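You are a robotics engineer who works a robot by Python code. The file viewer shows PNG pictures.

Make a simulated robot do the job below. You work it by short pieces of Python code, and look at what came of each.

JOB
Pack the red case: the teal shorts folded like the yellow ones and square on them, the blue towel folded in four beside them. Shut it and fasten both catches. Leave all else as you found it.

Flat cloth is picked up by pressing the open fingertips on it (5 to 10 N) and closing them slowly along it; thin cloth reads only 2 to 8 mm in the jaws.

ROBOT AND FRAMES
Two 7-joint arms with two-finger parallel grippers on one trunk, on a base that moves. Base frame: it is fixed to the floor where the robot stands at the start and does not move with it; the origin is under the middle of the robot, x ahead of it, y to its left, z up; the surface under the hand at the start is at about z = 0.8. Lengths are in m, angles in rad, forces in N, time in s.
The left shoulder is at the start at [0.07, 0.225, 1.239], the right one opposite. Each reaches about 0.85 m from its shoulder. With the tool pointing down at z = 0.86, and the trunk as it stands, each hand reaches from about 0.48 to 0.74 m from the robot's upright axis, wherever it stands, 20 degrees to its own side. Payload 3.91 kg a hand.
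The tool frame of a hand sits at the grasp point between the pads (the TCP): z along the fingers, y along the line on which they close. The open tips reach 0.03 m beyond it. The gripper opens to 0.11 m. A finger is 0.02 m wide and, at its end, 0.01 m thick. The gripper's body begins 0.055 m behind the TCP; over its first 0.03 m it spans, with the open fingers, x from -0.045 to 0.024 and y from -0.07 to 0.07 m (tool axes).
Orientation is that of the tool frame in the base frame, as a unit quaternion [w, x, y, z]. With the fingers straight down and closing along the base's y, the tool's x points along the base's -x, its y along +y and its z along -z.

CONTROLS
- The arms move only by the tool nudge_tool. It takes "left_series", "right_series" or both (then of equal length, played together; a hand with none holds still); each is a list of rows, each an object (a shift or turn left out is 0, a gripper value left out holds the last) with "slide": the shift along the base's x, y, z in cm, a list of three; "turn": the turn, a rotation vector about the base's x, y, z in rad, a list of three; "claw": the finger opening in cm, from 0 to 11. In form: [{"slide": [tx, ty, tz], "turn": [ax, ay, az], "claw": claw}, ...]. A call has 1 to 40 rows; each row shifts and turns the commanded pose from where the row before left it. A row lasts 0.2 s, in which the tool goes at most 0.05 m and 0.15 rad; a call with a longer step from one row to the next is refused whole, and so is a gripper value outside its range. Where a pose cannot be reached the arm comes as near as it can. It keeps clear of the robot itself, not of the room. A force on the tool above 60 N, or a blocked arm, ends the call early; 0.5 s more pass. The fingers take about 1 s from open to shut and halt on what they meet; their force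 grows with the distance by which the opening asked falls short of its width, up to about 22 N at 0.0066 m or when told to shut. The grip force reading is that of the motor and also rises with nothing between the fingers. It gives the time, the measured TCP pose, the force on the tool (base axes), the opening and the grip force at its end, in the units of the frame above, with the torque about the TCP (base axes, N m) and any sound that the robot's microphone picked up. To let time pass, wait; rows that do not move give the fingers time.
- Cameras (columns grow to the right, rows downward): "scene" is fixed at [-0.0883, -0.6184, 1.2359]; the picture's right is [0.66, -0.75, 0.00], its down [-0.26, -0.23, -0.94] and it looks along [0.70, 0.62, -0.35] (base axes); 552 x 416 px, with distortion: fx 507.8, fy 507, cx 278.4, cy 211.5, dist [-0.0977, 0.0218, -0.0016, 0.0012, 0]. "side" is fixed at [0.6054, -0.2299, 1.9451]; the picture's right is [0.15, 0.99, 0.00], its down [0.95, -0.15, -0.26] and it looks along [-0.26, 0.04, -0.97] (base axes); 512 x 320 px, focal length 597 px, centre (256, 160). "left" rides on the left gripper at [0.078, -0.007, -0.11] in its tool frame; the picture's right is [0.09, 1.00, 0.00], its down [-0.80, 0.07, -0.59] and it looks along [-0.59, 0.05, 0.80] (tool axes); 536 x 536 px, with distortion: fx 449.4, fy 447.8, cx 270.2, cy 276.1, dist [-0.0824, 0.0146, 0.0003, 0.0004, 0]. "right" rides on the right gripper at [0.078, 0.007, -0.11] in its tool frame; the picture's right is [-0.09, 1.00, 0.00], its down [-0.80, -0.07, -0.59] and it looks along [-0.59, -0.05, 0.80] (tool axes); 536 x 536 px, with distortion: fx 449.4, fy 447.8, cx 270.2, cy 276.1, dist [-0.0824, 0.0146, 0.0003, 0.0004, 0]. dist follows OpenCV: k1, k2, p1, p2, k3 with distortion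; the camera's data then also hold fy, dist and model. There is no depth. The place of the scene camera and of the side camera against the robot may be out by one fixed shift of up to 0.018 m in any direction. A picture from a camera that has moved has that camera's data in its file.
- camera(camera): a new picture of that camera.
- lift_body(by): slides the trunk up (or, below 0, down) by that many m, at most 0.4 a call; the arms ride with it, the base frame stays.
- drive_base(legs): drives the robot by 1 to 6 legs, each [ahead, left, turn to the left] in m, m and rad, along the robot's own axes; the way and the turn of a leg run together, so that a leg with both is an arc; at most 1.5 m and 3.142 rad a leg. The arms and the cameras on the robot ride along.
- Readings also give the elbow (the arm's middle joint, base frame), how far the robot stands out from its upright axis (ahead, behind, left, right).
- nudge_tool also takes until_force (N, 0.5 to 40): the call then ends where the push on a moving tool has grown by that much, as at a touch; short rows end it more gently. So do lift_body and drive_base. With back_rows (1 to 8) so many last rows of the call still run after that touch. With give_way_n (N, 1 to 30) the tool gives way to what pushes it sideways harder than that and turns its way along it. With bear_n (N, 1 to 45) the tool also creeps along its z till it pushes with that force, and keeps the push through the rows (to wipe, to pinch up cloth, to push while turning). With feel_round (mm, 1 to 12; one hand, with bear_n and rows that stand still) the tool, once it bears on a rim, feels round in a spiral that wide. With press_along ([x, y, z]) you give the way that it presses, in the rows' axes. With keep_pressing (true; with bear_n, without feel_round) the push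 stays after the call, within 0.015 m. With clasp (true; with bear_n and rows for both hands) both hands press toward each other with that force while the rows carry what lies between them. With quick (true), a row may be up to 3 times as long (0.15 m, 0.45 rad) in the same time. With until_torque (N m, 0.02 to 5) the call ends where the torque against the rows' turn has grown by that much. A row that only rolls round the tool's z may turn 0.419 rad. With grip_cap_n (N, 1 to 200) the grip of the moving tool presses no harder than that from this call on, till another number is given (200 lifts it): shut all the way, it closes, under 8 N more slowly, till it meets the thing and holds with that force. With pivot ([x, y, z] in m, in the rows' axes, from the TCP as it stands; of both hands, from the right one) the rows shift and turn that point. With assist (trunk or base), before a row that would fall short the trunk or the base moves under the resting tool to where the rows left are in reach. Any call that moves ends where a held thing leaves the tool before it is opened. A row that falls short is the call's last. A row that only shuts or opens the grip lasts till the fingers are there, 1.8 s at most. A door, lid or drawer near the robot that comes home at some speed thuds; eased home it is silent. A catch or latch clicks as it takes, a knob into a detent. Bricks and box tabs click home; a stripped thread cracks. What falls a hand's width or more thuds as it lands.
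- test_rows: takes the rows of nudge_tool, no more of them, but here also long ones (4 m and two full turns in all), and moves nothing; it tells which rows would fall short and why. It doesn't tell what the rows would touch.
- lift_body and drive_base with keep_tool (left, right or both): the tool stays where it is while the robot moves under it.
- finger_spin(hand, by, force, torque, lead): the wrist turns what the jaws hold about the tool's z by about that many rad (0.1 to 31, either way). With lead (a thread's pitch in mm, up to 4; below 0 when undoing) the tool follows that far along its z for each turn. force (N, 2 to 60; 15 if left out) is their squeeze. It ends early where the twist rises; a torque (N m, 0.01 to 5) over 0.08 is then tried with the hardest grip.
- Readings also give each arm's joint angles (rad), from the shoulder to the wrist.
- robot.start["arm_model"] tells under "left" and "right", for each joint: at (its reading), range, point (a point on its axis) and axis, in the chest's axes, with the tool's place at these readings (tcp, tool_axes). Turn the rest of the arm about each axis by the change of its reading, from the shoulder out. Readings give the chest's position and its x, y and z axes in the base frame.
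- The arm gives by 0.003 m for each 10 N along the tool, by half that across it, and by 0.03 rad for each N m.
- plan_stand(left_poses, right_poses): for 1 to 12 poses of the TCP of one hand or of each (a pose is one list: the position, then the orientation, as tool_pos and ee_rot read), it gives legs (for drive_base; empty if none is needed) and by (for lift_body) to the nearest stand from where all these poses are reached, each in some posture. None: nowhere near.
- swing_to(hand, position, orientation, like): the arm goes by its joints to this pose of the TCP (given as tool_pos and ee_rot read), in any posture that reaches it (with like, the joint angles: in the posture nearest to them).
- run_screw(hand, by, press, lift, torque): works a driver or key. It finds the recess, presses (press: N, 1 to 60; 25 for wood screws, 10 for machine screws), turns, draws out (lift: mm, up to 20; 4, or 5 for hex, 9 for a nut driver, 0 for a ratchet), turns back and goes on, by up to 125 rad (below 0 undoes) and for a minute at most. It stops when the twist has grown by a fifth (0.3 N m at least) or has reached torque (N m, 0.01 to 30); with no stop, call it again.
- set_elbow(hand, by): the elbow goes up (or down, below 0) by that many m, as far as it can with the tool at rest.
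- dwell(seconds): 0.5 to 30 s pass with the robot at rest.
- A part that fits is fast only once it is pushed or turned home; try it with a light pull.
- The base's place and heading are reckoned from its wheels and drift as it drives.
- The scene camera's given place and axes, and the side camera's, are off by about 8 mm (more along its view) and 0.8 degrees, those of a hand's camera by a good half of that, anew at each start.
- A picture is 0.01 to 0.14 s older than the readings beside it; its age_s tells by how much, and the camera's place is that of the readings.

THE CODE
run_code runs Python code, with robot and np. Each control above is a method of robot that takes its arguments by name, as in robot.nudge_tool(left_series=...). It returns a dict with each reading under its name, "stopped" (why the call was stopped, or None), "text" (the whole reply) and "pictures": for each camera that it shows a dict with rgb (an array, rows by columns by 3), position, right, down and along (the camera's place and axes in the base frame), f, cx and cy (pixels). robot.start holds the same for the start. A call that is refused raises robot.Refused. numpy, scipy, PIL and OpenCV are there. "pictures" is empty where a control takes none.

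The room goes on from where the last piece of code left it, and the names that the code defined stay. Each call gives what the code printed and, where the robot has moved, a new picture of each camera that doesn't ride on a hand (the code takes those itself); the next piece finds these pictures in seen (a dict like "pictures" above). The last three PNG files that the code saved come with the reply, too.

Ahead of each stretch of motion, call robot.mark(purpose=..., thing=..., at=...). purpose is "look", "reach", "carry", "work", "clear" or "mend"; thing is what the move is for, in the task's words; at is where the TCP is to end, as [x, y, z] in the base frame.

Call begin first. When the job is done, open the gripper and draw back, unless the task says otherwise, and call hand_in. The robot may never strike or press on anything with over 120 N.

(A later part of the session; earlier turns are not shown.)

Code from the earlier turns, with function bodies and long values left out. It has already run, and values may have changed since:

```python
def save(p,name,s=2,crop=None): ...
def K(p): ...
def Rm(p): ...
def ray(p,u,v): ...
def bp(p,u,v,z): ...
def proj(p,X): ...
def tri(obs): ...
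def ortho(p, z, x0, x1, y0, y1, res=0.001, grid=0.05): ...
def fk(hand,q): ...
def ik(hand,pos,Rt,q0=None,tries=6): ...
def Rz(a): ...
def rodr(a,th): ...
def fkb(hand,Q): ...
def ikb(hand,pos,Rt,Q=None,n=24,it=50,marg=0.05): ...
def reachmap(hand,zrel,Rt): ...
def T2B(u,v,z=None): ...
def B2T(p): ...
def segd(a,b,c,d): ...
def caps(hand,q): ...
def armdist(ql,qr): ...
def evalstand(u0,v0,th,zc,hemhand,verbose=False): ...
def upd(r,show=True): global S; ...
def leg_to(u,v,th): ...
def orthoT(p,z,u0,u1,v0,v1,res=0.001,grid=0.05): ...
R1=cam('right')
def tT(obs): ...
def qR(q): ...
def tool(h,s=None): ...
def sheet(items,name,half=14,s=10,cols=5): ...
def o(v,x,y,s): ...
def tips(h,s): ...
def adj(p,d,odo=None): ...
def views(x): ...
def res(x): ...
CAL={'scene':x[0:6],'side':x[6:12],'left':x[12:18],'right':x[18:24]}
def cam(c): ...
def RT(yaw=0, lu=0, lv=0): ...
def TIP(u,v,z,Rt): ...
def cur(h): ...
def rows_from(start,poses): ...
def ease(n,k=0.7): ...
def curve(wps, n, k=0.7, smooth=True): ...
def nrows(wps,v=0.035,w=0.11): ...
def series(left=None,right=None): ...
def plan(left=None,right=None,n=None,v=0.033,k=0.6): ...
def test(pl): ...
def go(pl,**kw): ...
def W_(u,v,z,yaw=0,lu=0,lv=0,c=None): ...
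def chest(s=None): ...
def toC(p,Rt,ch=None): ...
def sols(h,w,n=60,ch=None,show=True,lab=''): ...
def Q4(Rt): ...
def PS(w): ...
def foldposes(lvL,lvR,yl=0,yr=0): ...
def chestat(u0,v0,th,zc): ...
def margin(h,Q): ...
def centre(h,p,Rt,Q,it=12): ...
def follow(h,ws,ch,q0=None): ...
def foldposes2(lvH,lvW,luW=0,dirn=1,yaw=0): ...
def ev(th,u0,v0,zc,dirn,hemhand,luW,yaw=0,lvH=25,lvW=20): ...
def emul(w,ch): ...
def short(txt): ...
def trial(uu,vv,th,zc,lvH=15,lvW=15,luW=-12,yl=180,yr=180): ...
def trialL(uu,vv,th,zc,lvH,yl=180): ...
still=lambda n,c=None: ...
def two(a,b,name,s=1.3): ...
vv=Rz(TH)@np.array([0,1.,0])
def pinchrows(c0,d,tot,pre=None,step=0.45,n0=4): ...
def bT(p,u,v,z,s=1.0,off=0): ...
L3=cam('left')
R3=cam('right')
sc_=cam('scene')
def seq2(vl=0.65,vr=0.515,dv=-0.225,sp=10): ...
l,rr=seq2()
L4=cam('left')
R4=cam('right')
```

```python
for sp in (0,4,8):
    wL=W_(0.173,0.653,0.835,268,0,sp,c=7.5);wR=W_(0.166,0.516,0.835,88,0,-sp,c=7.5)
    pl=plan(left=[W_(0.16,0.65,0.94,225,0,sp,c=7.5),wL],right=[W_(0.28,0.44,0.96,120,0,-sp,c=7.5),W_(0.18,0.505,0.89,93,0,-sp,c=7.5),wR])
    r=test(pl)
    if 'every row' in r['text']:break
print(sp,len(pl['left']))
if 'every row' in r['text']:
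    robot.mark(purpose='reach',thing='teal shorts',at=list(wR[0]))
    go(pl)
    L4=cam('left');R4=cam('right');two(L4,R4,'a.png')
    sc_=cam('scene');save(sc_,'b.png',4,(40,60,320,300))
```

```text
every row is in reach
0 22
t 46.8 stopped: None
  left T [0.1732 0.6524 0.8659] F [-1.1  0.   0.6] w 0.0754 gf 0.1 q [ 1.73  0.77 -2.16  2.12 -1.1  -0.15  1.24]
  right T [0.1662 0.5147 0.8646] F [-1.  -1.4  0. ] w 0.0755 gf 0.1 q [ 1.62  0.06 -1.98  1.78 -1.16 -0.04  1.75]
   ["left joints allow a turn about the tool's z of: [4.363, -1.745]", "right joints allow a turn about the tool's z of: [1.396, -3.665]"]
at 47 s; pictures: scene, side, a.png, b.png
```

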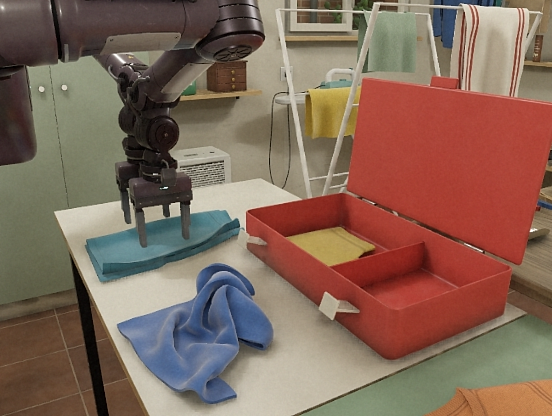

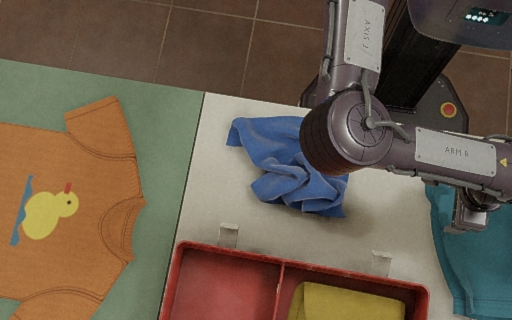

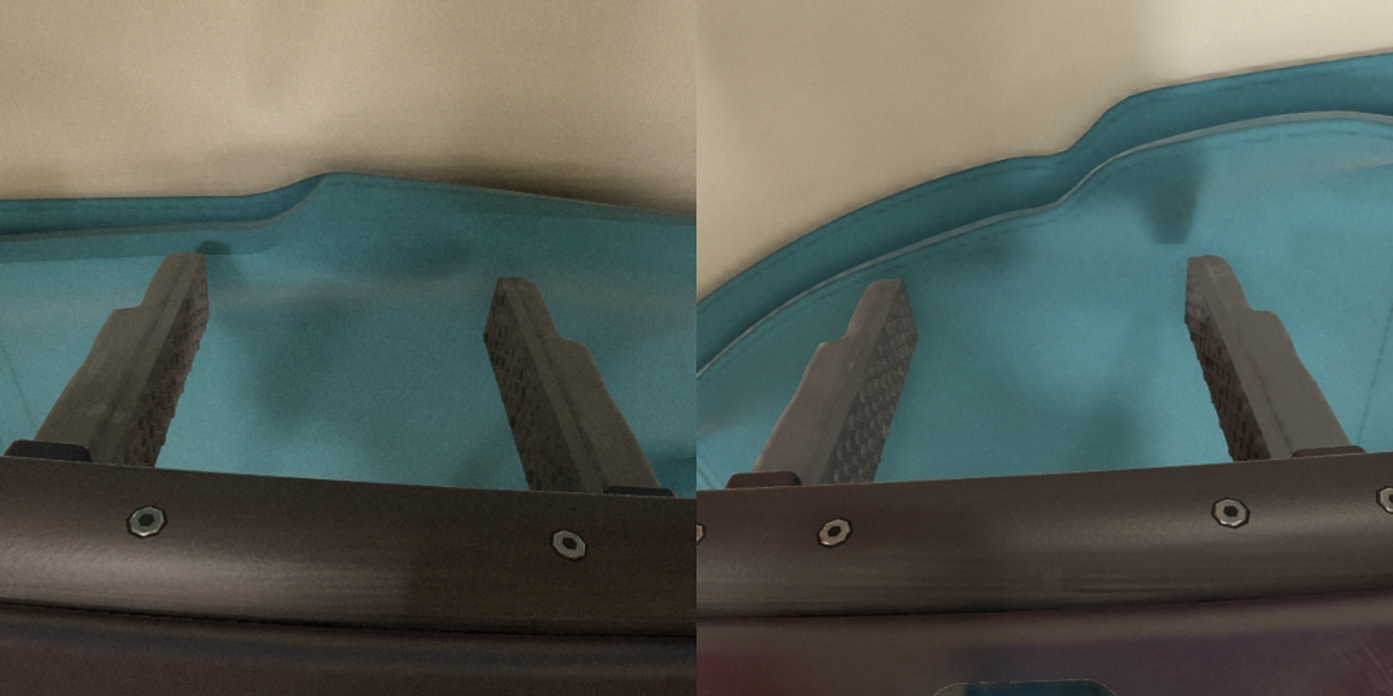

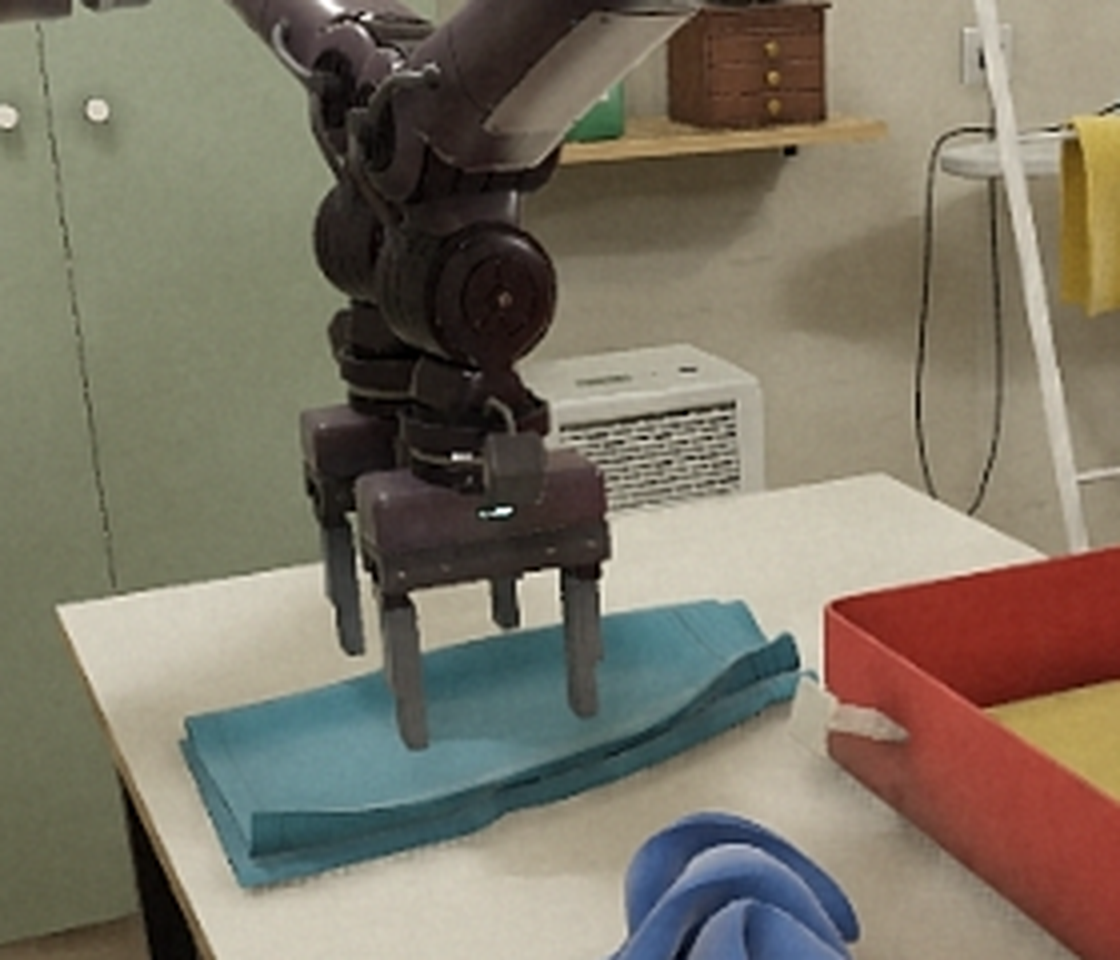

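```python
wL=W_(0.173,0.650,0.808,268);wR=W_(0.166,0.517,0.808,88)
robot.mark(purpose='reach',thing='teal shorts',at=list(wR[0]))
go(plan(left=[wL],right=[wR],n=3))
r=upd(robot.nudge_tool(left_series=pinchrows(7.5,vv,0,n0=6,step=0.5),right_series=pinchrows(7.5,vv,0,n0=6,step=0.5),bear_n=8))
L4=cam('left');R4=cam('right');two(L4,R4,'a.png')
sc_=cam('scene');save(sc_,'b.png',5,(50,140,280,310))
```

```text
t 47.9 stopped: None
  left T [0.173  0.6505 0.8384] F [-0.9  1.   1.7] w 0.0755 gf 0.0 q [ 1.68  0.74 -2.2   2.07 -1.03 -0.2   1.22]
  right T [0.1664 0.5177 0.8386] F [-1.7 -0.7  1. ] w 0.0755 gf 0.0 q [ 1.57  0.03 -2.02  1.72 -1.13 -0.07  1.72]
   ["left joints allow a turn about the tool's z of: [4.363, -1.92]", "right joints allow a turn about the tool's z of: [1.396, -3.142]"]
t 55.9 stopped: None
  left T [0.173  0.6499 0.8353] F [-0.2  0.1  8.7] w 0.0112 gf 20.1 q [ 1.66  0.73 -2.19  2.06 -1.03 -0.19  1.21]
  right T [0.1653 0.5186 0.8357] F [-0.2  1.2  7.3] w 0.0109 gf 20.3 q [ 1.56  0.03 -2.02  1.72 -1.12 -0.08  1.72]
   ["left joints allow a turn about the tool's z of: [4.363, -1.92]", "right joints allow a turn about the tool's z of: [1.396, -3.142]"]
at 56 s; pictures: scene, side, a.png, b.png
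```

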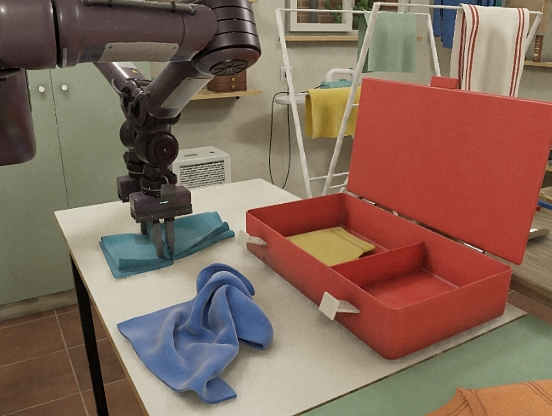

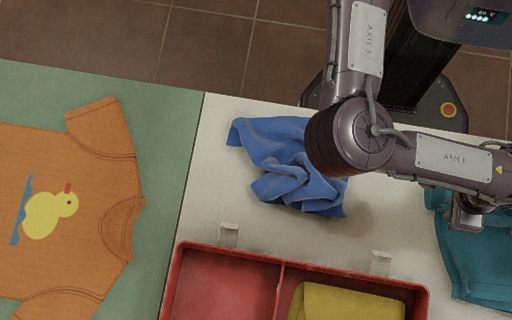

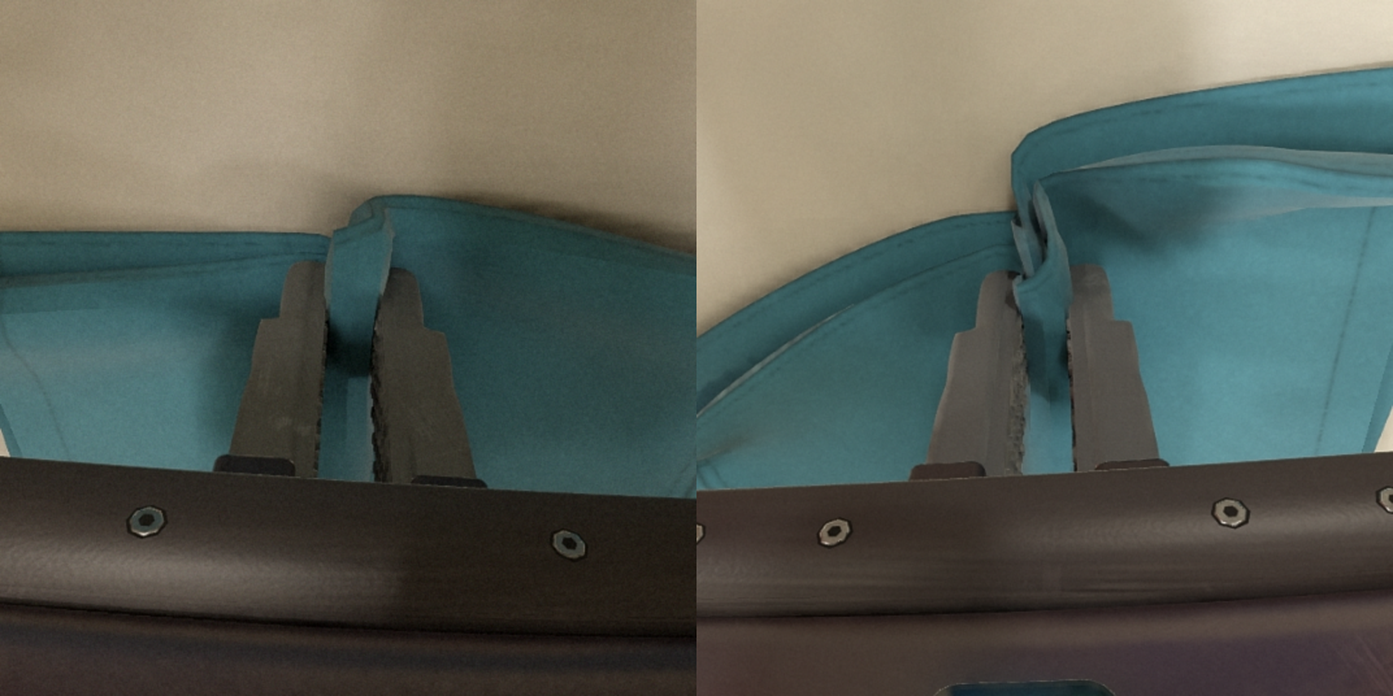

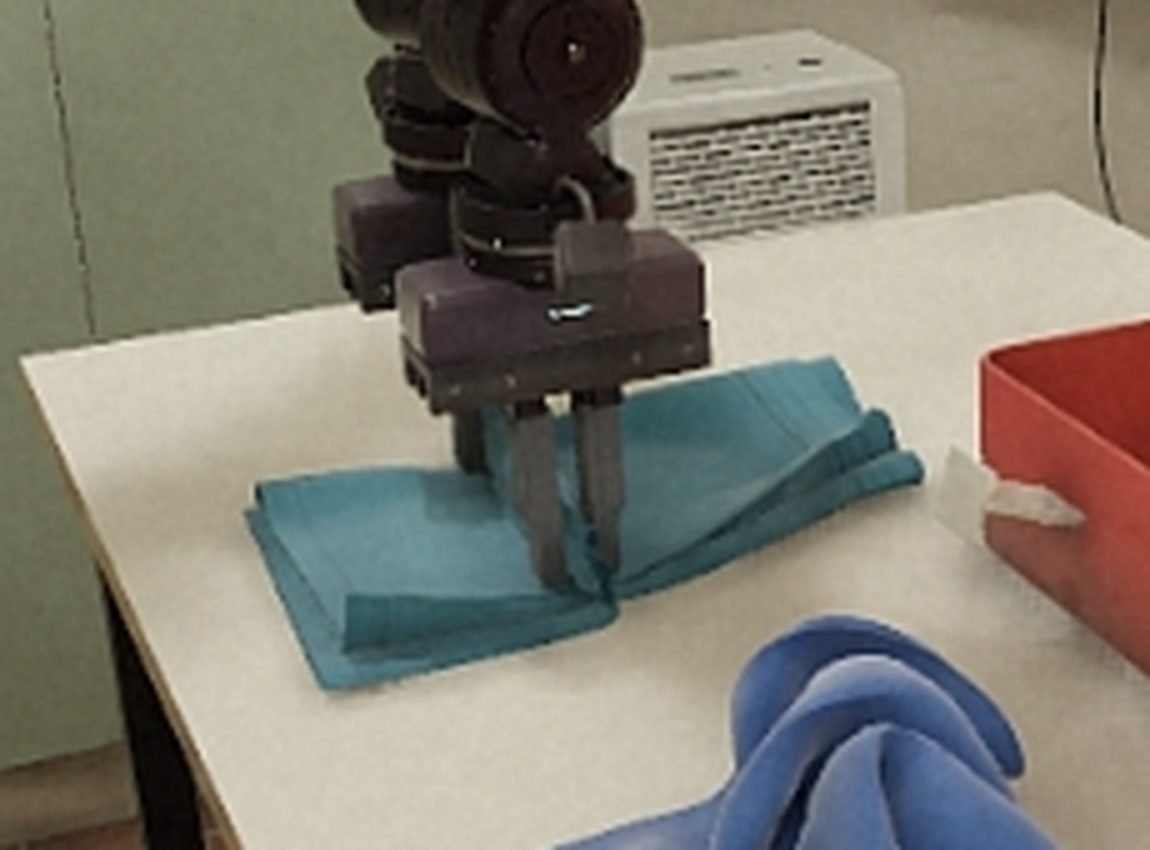

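```python
GAP=0.6499-0.5186
def pair(u,vl,z,lu=0,rot=-2.0,c=None,du=0.0077):
    return W_(u+du/2,vl,z,270+rot,lu,0,c),W_(u-du/2,vl-GAP,z,90+rot,lu,0,c)
ws=[pair(0.169,0.65,0.90),pair(0.172,0.65,1.0),pair(0.19,0.63,1.07,-6)]
pl=plan(left=[w[0] for w in ws],right=[w[1] for w in ws],n=13);r=test(pl)
robot.mark(purpose='carry',thing='teal shorts',at=list(ws[-1][1][0]))
if 'every row' in r['text']: go(pl)
L4=cam('left');R4=cam('right');two(L4,R4,'a.png')
sc_=cam('scene');save(sc_,'b.png',4,(50,50,330,290))
```

```text
every row is in reach
t 59.6 stopped: None
  left T [0.1908 0.6304 1.0975] F [-0.8 -1.   0.3] w 0.0104 gf 18.6 q [ 2.46  0.73 -2.07  2.28 -1.25  0.46  1.43]
  right T [0.1838 0.4973 1.0958] F [0.  1.2 0.3] w 0.0097 gf 17.2 q [ 2.26  0.19 -1.8   1.99 -1.24  0.48  1.86]
   ["left joints allow a turn about the tool's z of: [4.538, -1.571]", "right joints allow a turn about the tool's z of: [1.222, -5.236]"]
at 60 s; pictures: scene, side, a.png, b.png
```

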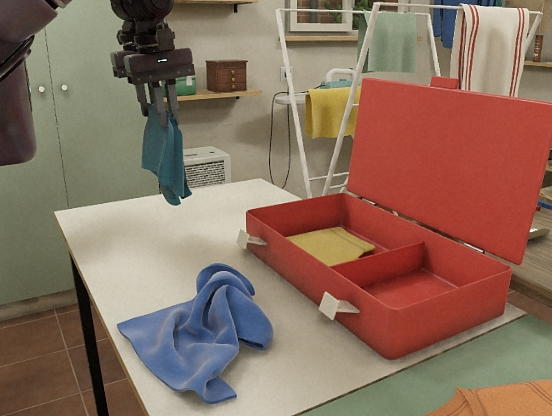

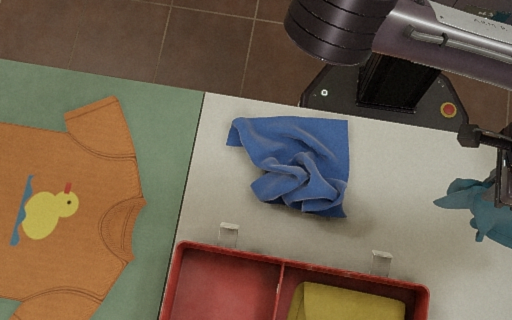

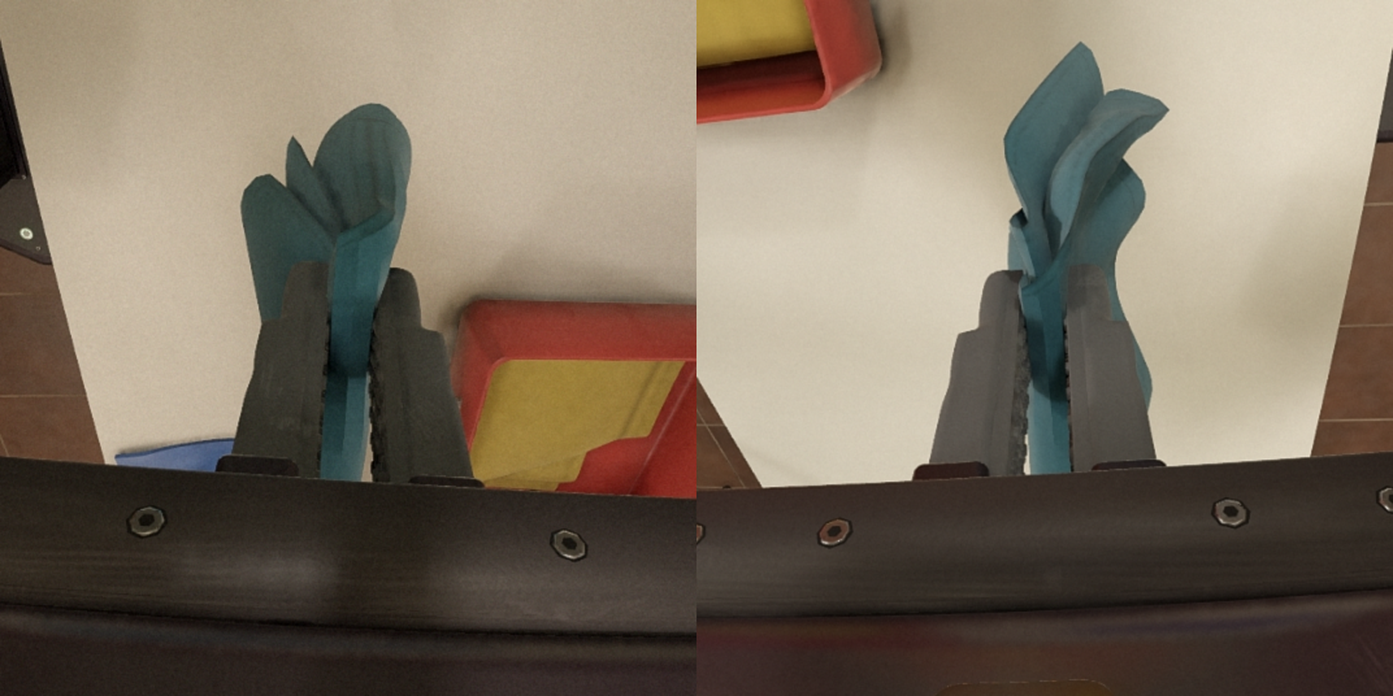

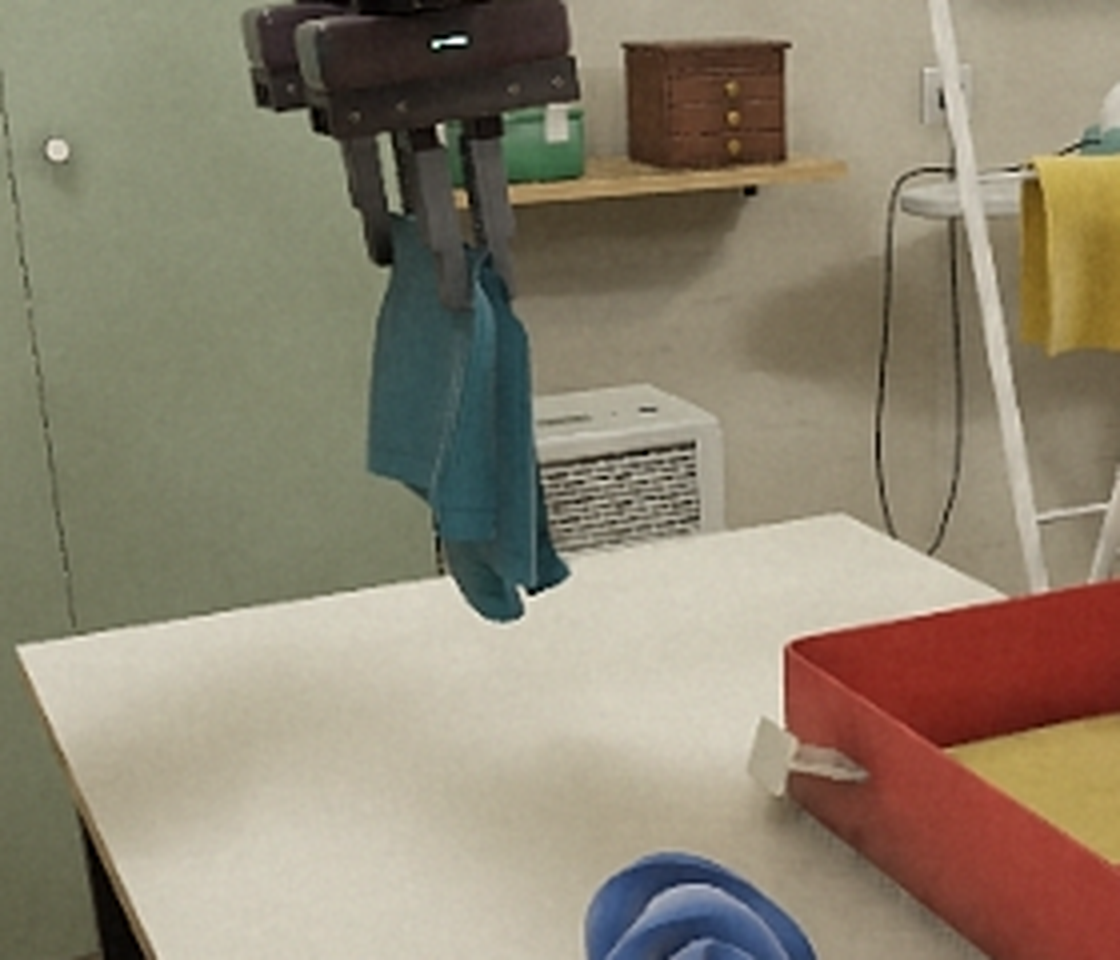

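```python
PK=dict(rot=-0.4,du=0.003)
ws=[pair(0.30,0.52,1.088,-15,-1.2,du=0.005),pair(0.44,0.428,1.07,-27,**PK),pair(0.505,0.42,1.03,-33,**PK),pair(0.515,0.42,0.99,-35,**PK)]
pl=plan(left=[w[0] for w in ws],right=[w[1] for w in ws],n=22,k=0.9);r=test(pl)
robot.mark(purpose='carry',thing='teal shorts',at=list(ws[-1][1][0]))
if 'every row' in r['text']: go(pl)
L4=cam('left');R4=cam('right');two(L4,R4,'a.png')
sc_=cam('scene');save(sc_,'b.png',5,(220,80,450,290))
```

```text
every row is in reach
t 67.9 stopped: None
  left T [0.499  0.4203 1.0148] F [-0.5 -0.8  1.3] w 0.0078 gf 12.7 q [ 1.84 -0.16 -2.11  0.97 -0.98 -0.03  1.19]
  right T [0.4956 0.2892 1.0152] F [-2.1 -1.5 -0.7] w 0.0097 gf 17.4 q [ 1.95  0.55 -2.16  1.48 -0.84 -0.14  0.95]
   ["left joints allow a turn about the tool's z of: [4.538, -4.363]", "right joints allow a turn about the tool's z of: [2.443, -4.189]"]
at 68 s; pictures: scene, side, a.png, b.png
```

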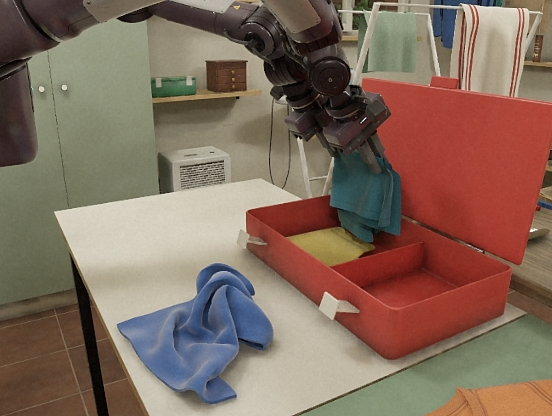

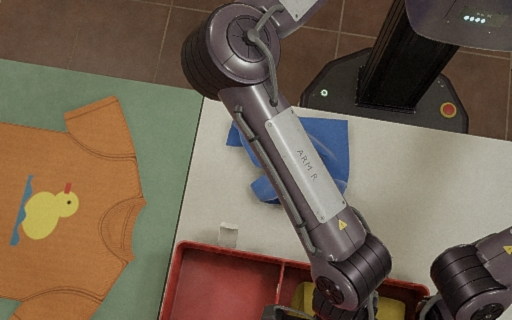

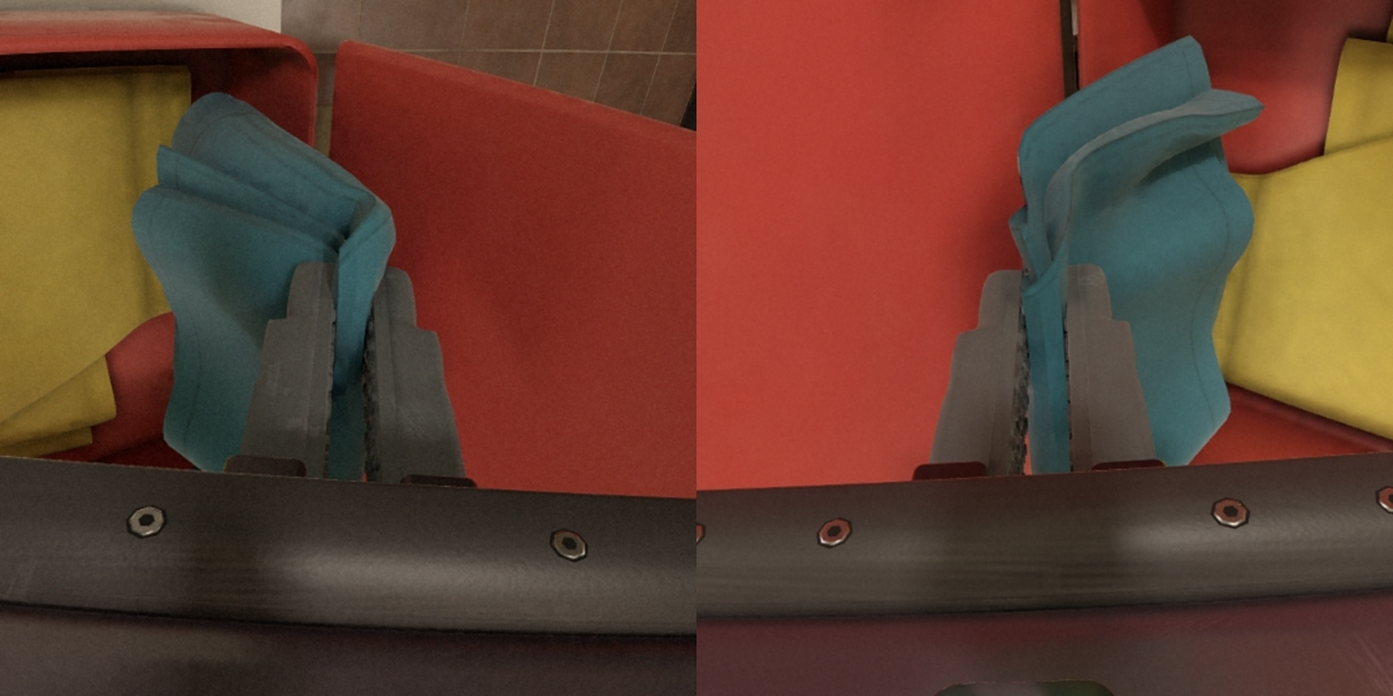

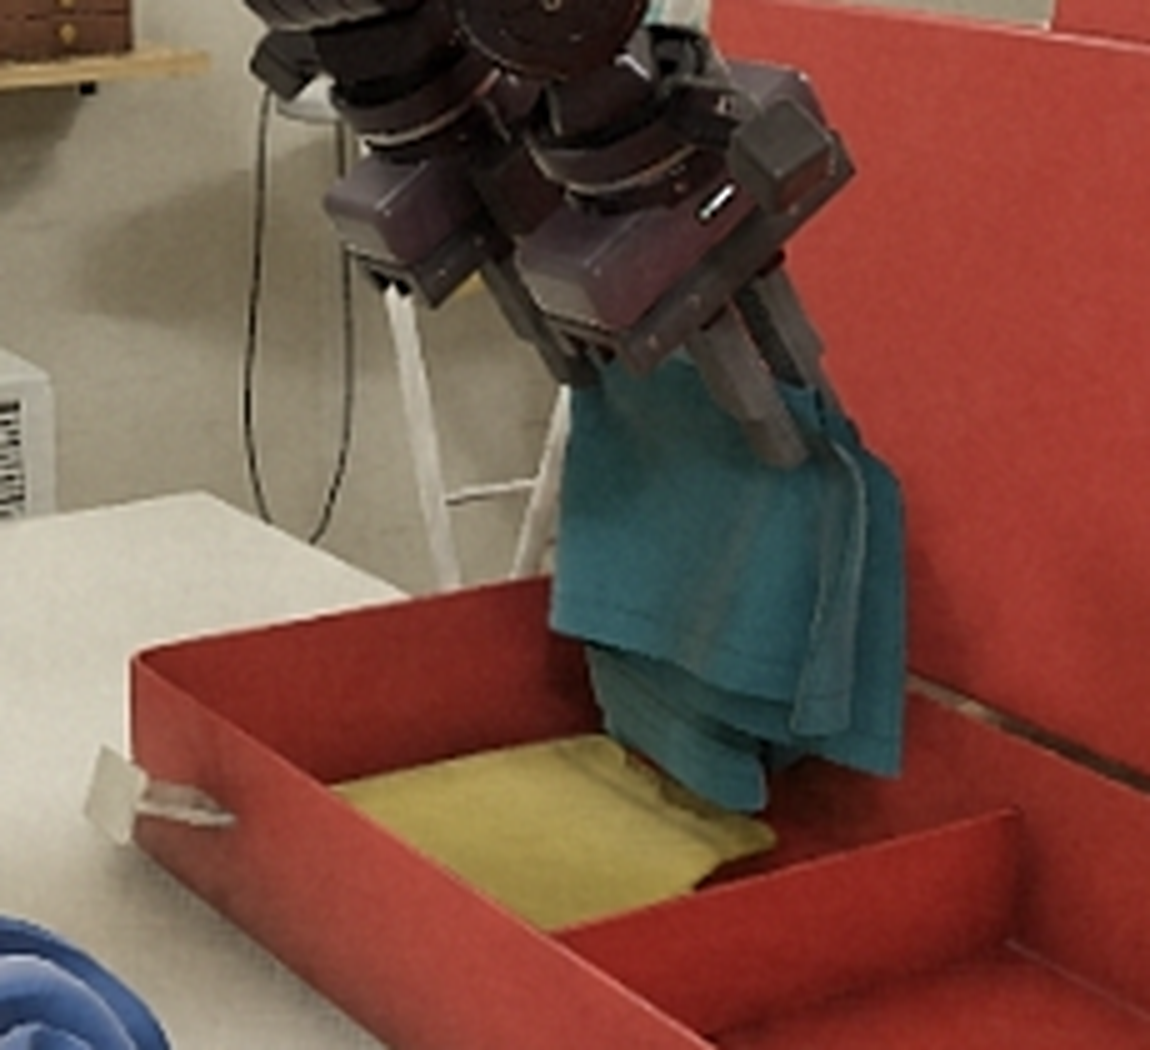

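```python
def Lp(x,y):return (L4,x/1.3,y/1.3)
def Rp(x,y):return (R4,x/1.3-536,y/1.3)
def Sp(x,y,o=(220,80),s=5):return (sc_,o[0]+x/s,o[1]+y/s)
print('waist centre bottom',tT([Lp(205,97),Sp(605,730)]))
print('hem outer near',tT([Rp(1262,108),Sp(797,733)]))
print('hem outer 2',tT([Rp(1190,38),Sp(897,777)]))
print('hem inner near',tT([Lp(137,205),Sp(552,625)]),tT([Rp(1228,422),Sp(552,625)]))
print('waist outer inner',bT(sc_,373,241.6,0.83),bT(sc_,373,241.6,0.84))
print('yellow waist L',tT([Lp(190,68),(adj(R1,CAL['right']),522/2,662/2)]),tT([Lp(190,68),(sc_,340,227)]))
print('yellow hem corner',tT([Rp(1347,40),Lp(116,415)]))
print('yellow notch',tT([Rp(1323,153),Lp(105,356)]))
```

```text
waist centre bottom (array([0.5477, 0.4327, 0.8148]), [0.0029, 0.0029])
hem outer near (array([0.4952, 0.2634, 0.8808]), [0.0046, 0.0046])
hem outer 2 (array([0.532 , 0.2448, 0.8609]), [0.0034, 0.0034])
hem inner near (array([0.4933, 0.4085, 0.8799]), [0.0012, 0.0012]) (array([0.4927, 0.4134, 0.8817]), [0.0051, 0.0051])
waist outer inner [0.5225 0.3012 0.83  ] [0.5068 0.2839 0.84  ]
yellow waist L (array([0.5444, 0.4446, 0.8144]), [0.0005, 0.0005]) (array([0.5482, 0.4429, 0.8069]), [0.0013, 0.0013])
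yellow hem corner (array([0.4795, 0.2532, 0.8124]), [0.0003, 0.0003])
yellow notch (array([0.4805, 0.3003, 0.8165]), [0.0002, 0.0002])
at 68 s; pictures: none, as the robot has not moved
```

```python
ws=[pair(0.504,0.42,0.965,-42,**PK),pair(0.487,0.42,0.937,-47,**PK),pair(0.452,0.42,0.91,-44,**PK)]
pl=plan(left=[w[0] for w in ws],right=[w[1] for w in ws],n=9,k=0.4);r=test(pl)
if 'every row' in r['text']:
    robot.mark(purpose='carry',thing='teal shorts',at=list(ws[-1][1][0]));go(pl)
L4=cam('left');R4=cam('right');two(L4,R4,'a.png')
sc_=cam('scene');save(sc_,'b.png',6,(230,130,430,290))
```

```text
every row is in reach
t 71.1 stopped: None
  left T [0.4328 0.4201 0.9311] F [-2.5 -0.6  2.8] w 0.0078 gf 12.7 q [ 1.74 -0.09 -2.17  1.32 -0.91 -0.46  1.42]
  right T [0.4297 0.2883 0.9316] F [-0.3  0.  -0.9] w 0.0097 gf 18.4 q [ 1.74  0.74 -2.14  1.78 -0.63 -0.61  0.88]
   ["left joints allow a turn about the tool's z of: [1.222, -4.538]", "right joints allow a turn about the tool's z of: [4.887, -4.189]"]
at 71 s; pictures: scene, side, a.png, b.png
```

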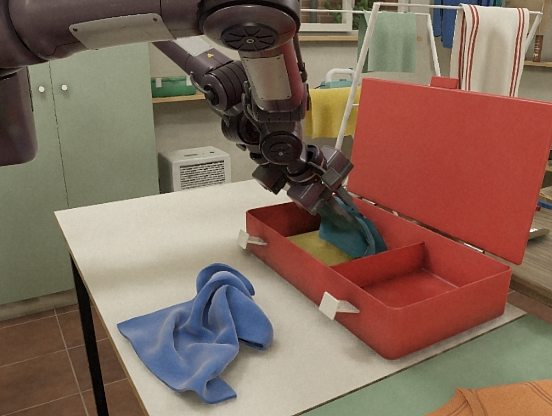

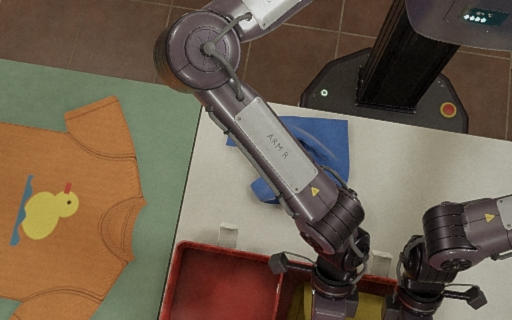

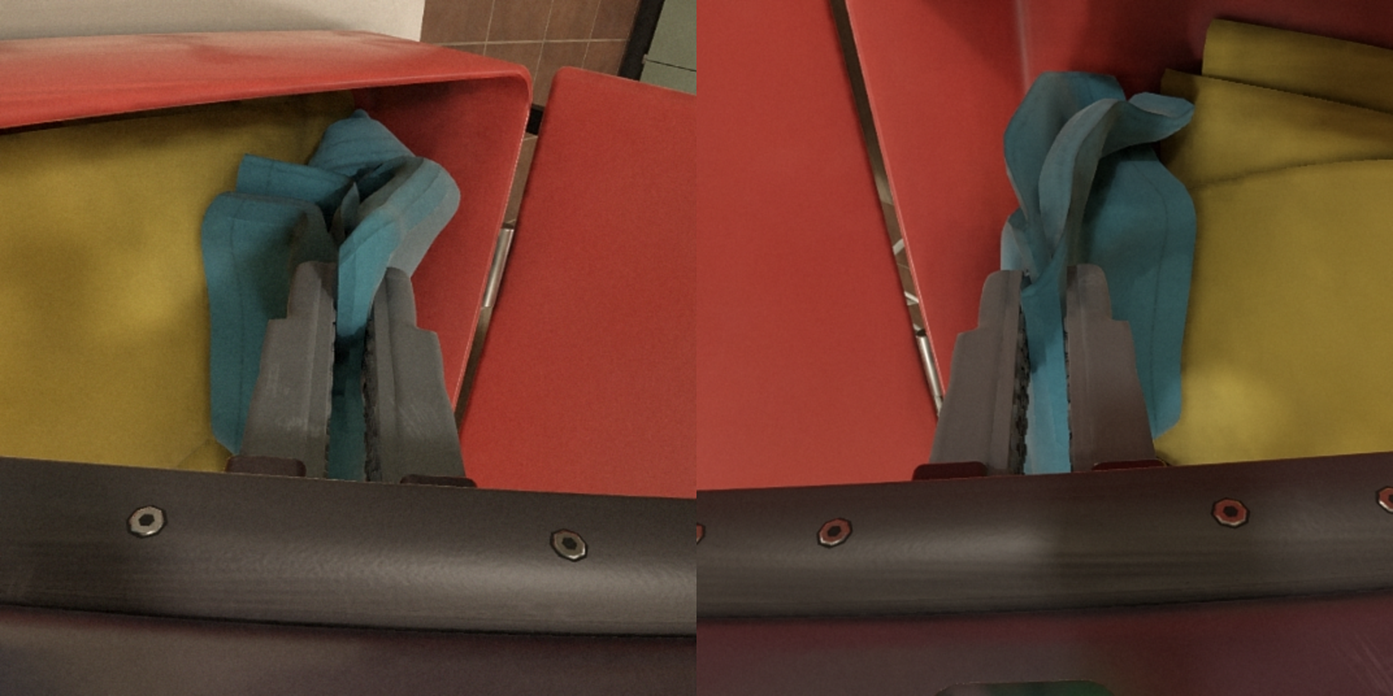

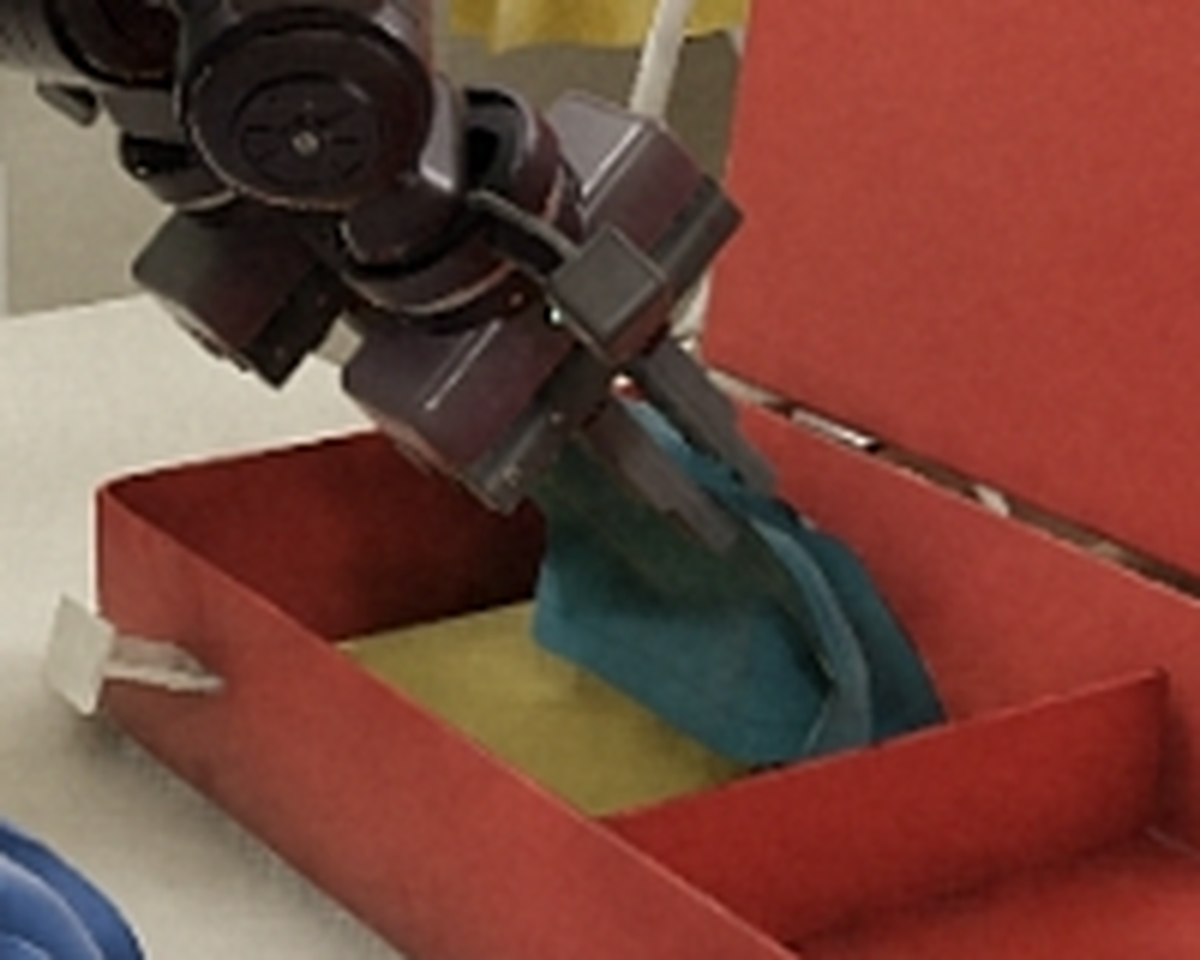

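```python
print('hem inner near',tT([Lp(209,205),Sp(535,640,(230,130),6)]))
ws=[pair(0.415,0.42,0.906,-36,**PK),pair(0.382,0.42,0.888,-27,**PK)]
pl=plan(left=[w[0] for w in ws],right=[w[1] for w in ws],n=6,k=0.4);r=test(pl)
if 'every row' in r['text']:
    robot.mark(purpose='carry',thing='teal shorts',at=list(ws[-1][1][0]));go(pl)
L4=cam('left');R4=cam('right');two(L4,R4,'a.png')
sc_=cam('scene');save(sc_,'b.png',6,(230,130,430,290))
```

```text
hem inner near (array([0.4686, 0.4094, 0.8136]), [0.0, 0.0])
every row is in reach
t 72.8 stopped: None
  left T [0.3701 0.4202 0.9147] F [-1.   1.   3.3] w 0.0077 gf 12.3 q [ 1.74 -0.05 -2.07  1.39 -1.03 -0.22  1.45]
  right T [0.3671 0.2885 0.9145] F [-0.9  0.3  0. ] w 0.0096 gf 17.2 q [ 1.76  0.75 -2.1   1.83 -0.92 -0.38  1.02]
   ["left joints allow a turn about the tool's z of: [1.92, -4.712]", "right joints allow a turn about the tool's z of: [2.094, -4.189]"]
at 73 s; pictures: scene, side, a.png, b.png
```

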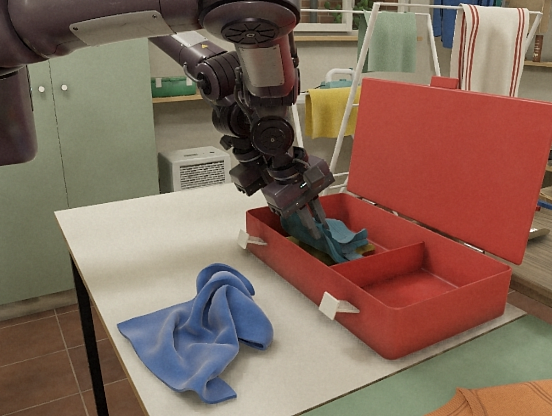

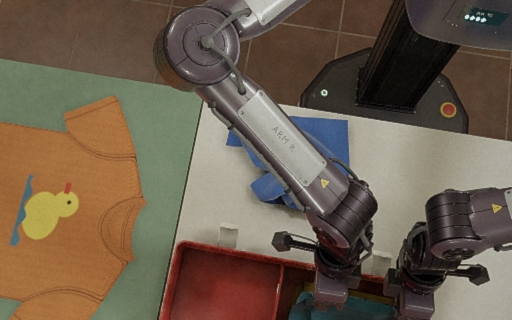

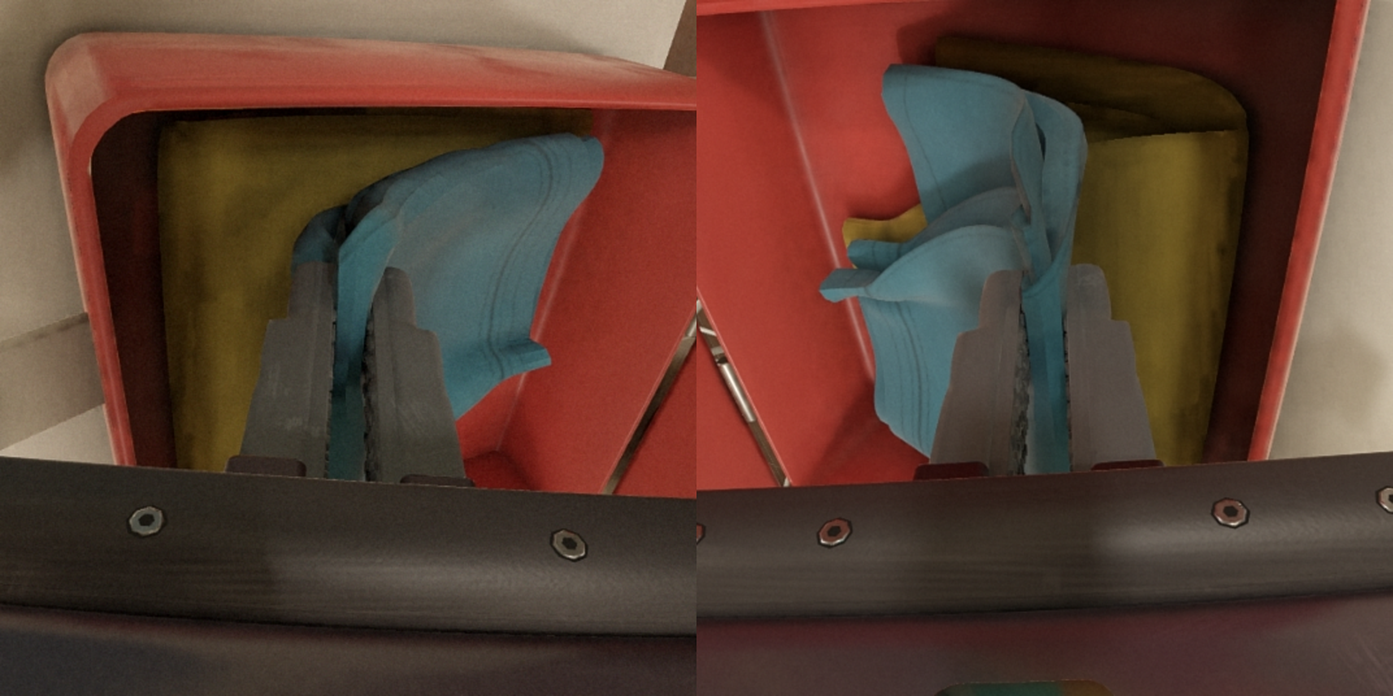

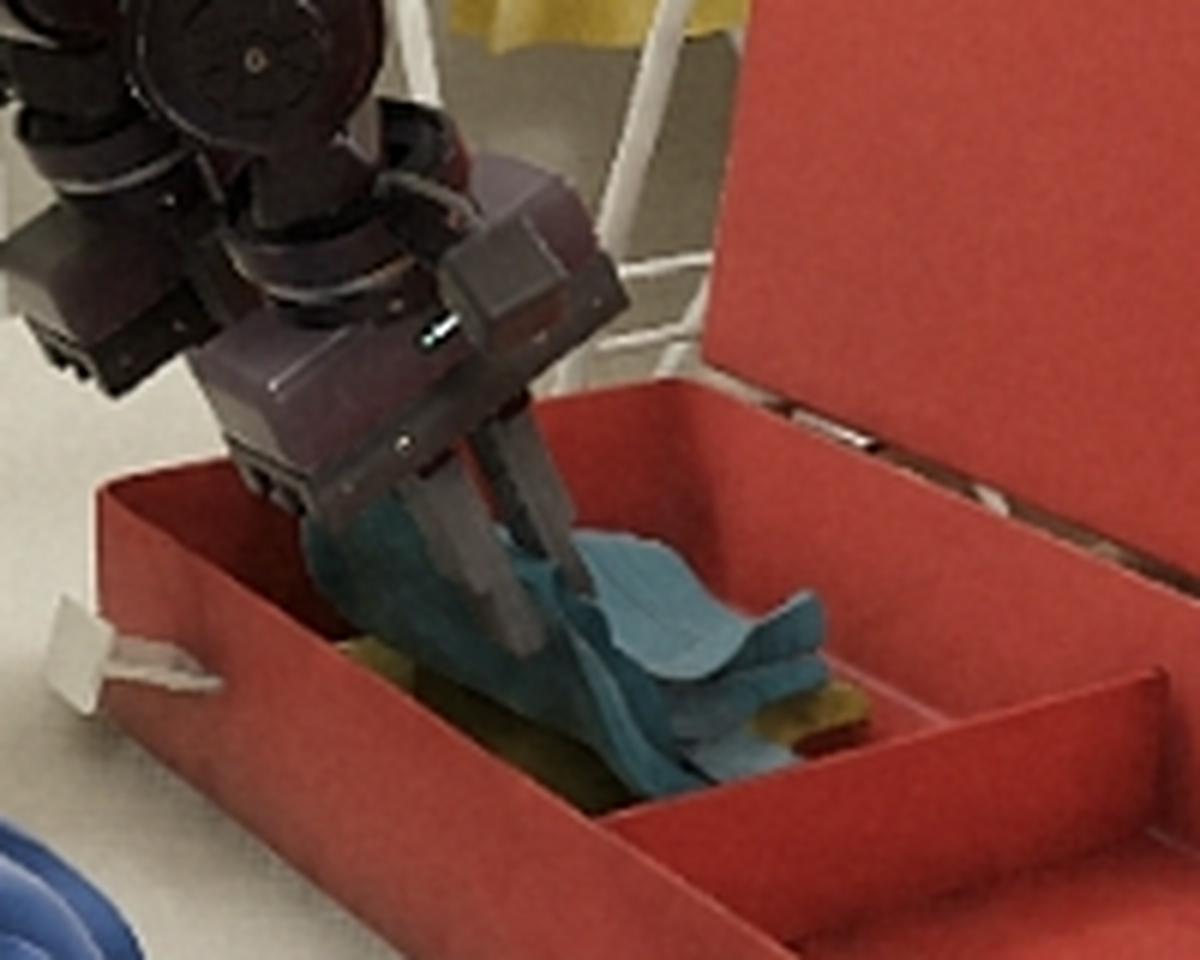

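```python
ws=[pair(0.374,0.422,0.862,-22,**PK),pair(0.373,0.423,0.836,-17,**PK)]
pl=plan(left=[w[0] for w in ws],right=[w[1] for w in ws],n=5,k=0.5);r=test(pl)
if 'every row' in r['text']:
    robot.mark(purpose='carry',thing='teal shorts',at=list(ws[-1][1][0]));go(pl)
L4=cam('left');R4=cam('right');two(L4,R4,'a.png')
sc_=cam('scene');save(sc_,'b.png',6,(230,130,430,290))
```

```text
every row is in reach
t 74.4 stopped: None
  left T [0.3663 0.4215 0.8665] F [-1.  -1.3  7.1] w 0.0077 gf 12.2 q [ 1.63 -0.09 -2.09  1.21 -1.02 -0.06  1.33]
  right T [0.362  0.2919 0.866 ] F [-1.8  0.8  4. ] w 0.0095 gf 17.3 q [ 1.68  0.65 -2.11  1.66 -0.92 -0.21  1.  ]
   ["left joints allow a turn about the tool's z of: [4.712, -4.189]", "right joints allow a turn about the tool's z of: [2.269, -4.189]"]
at 74 s; pictures: scene, side, a.png, b.png
```

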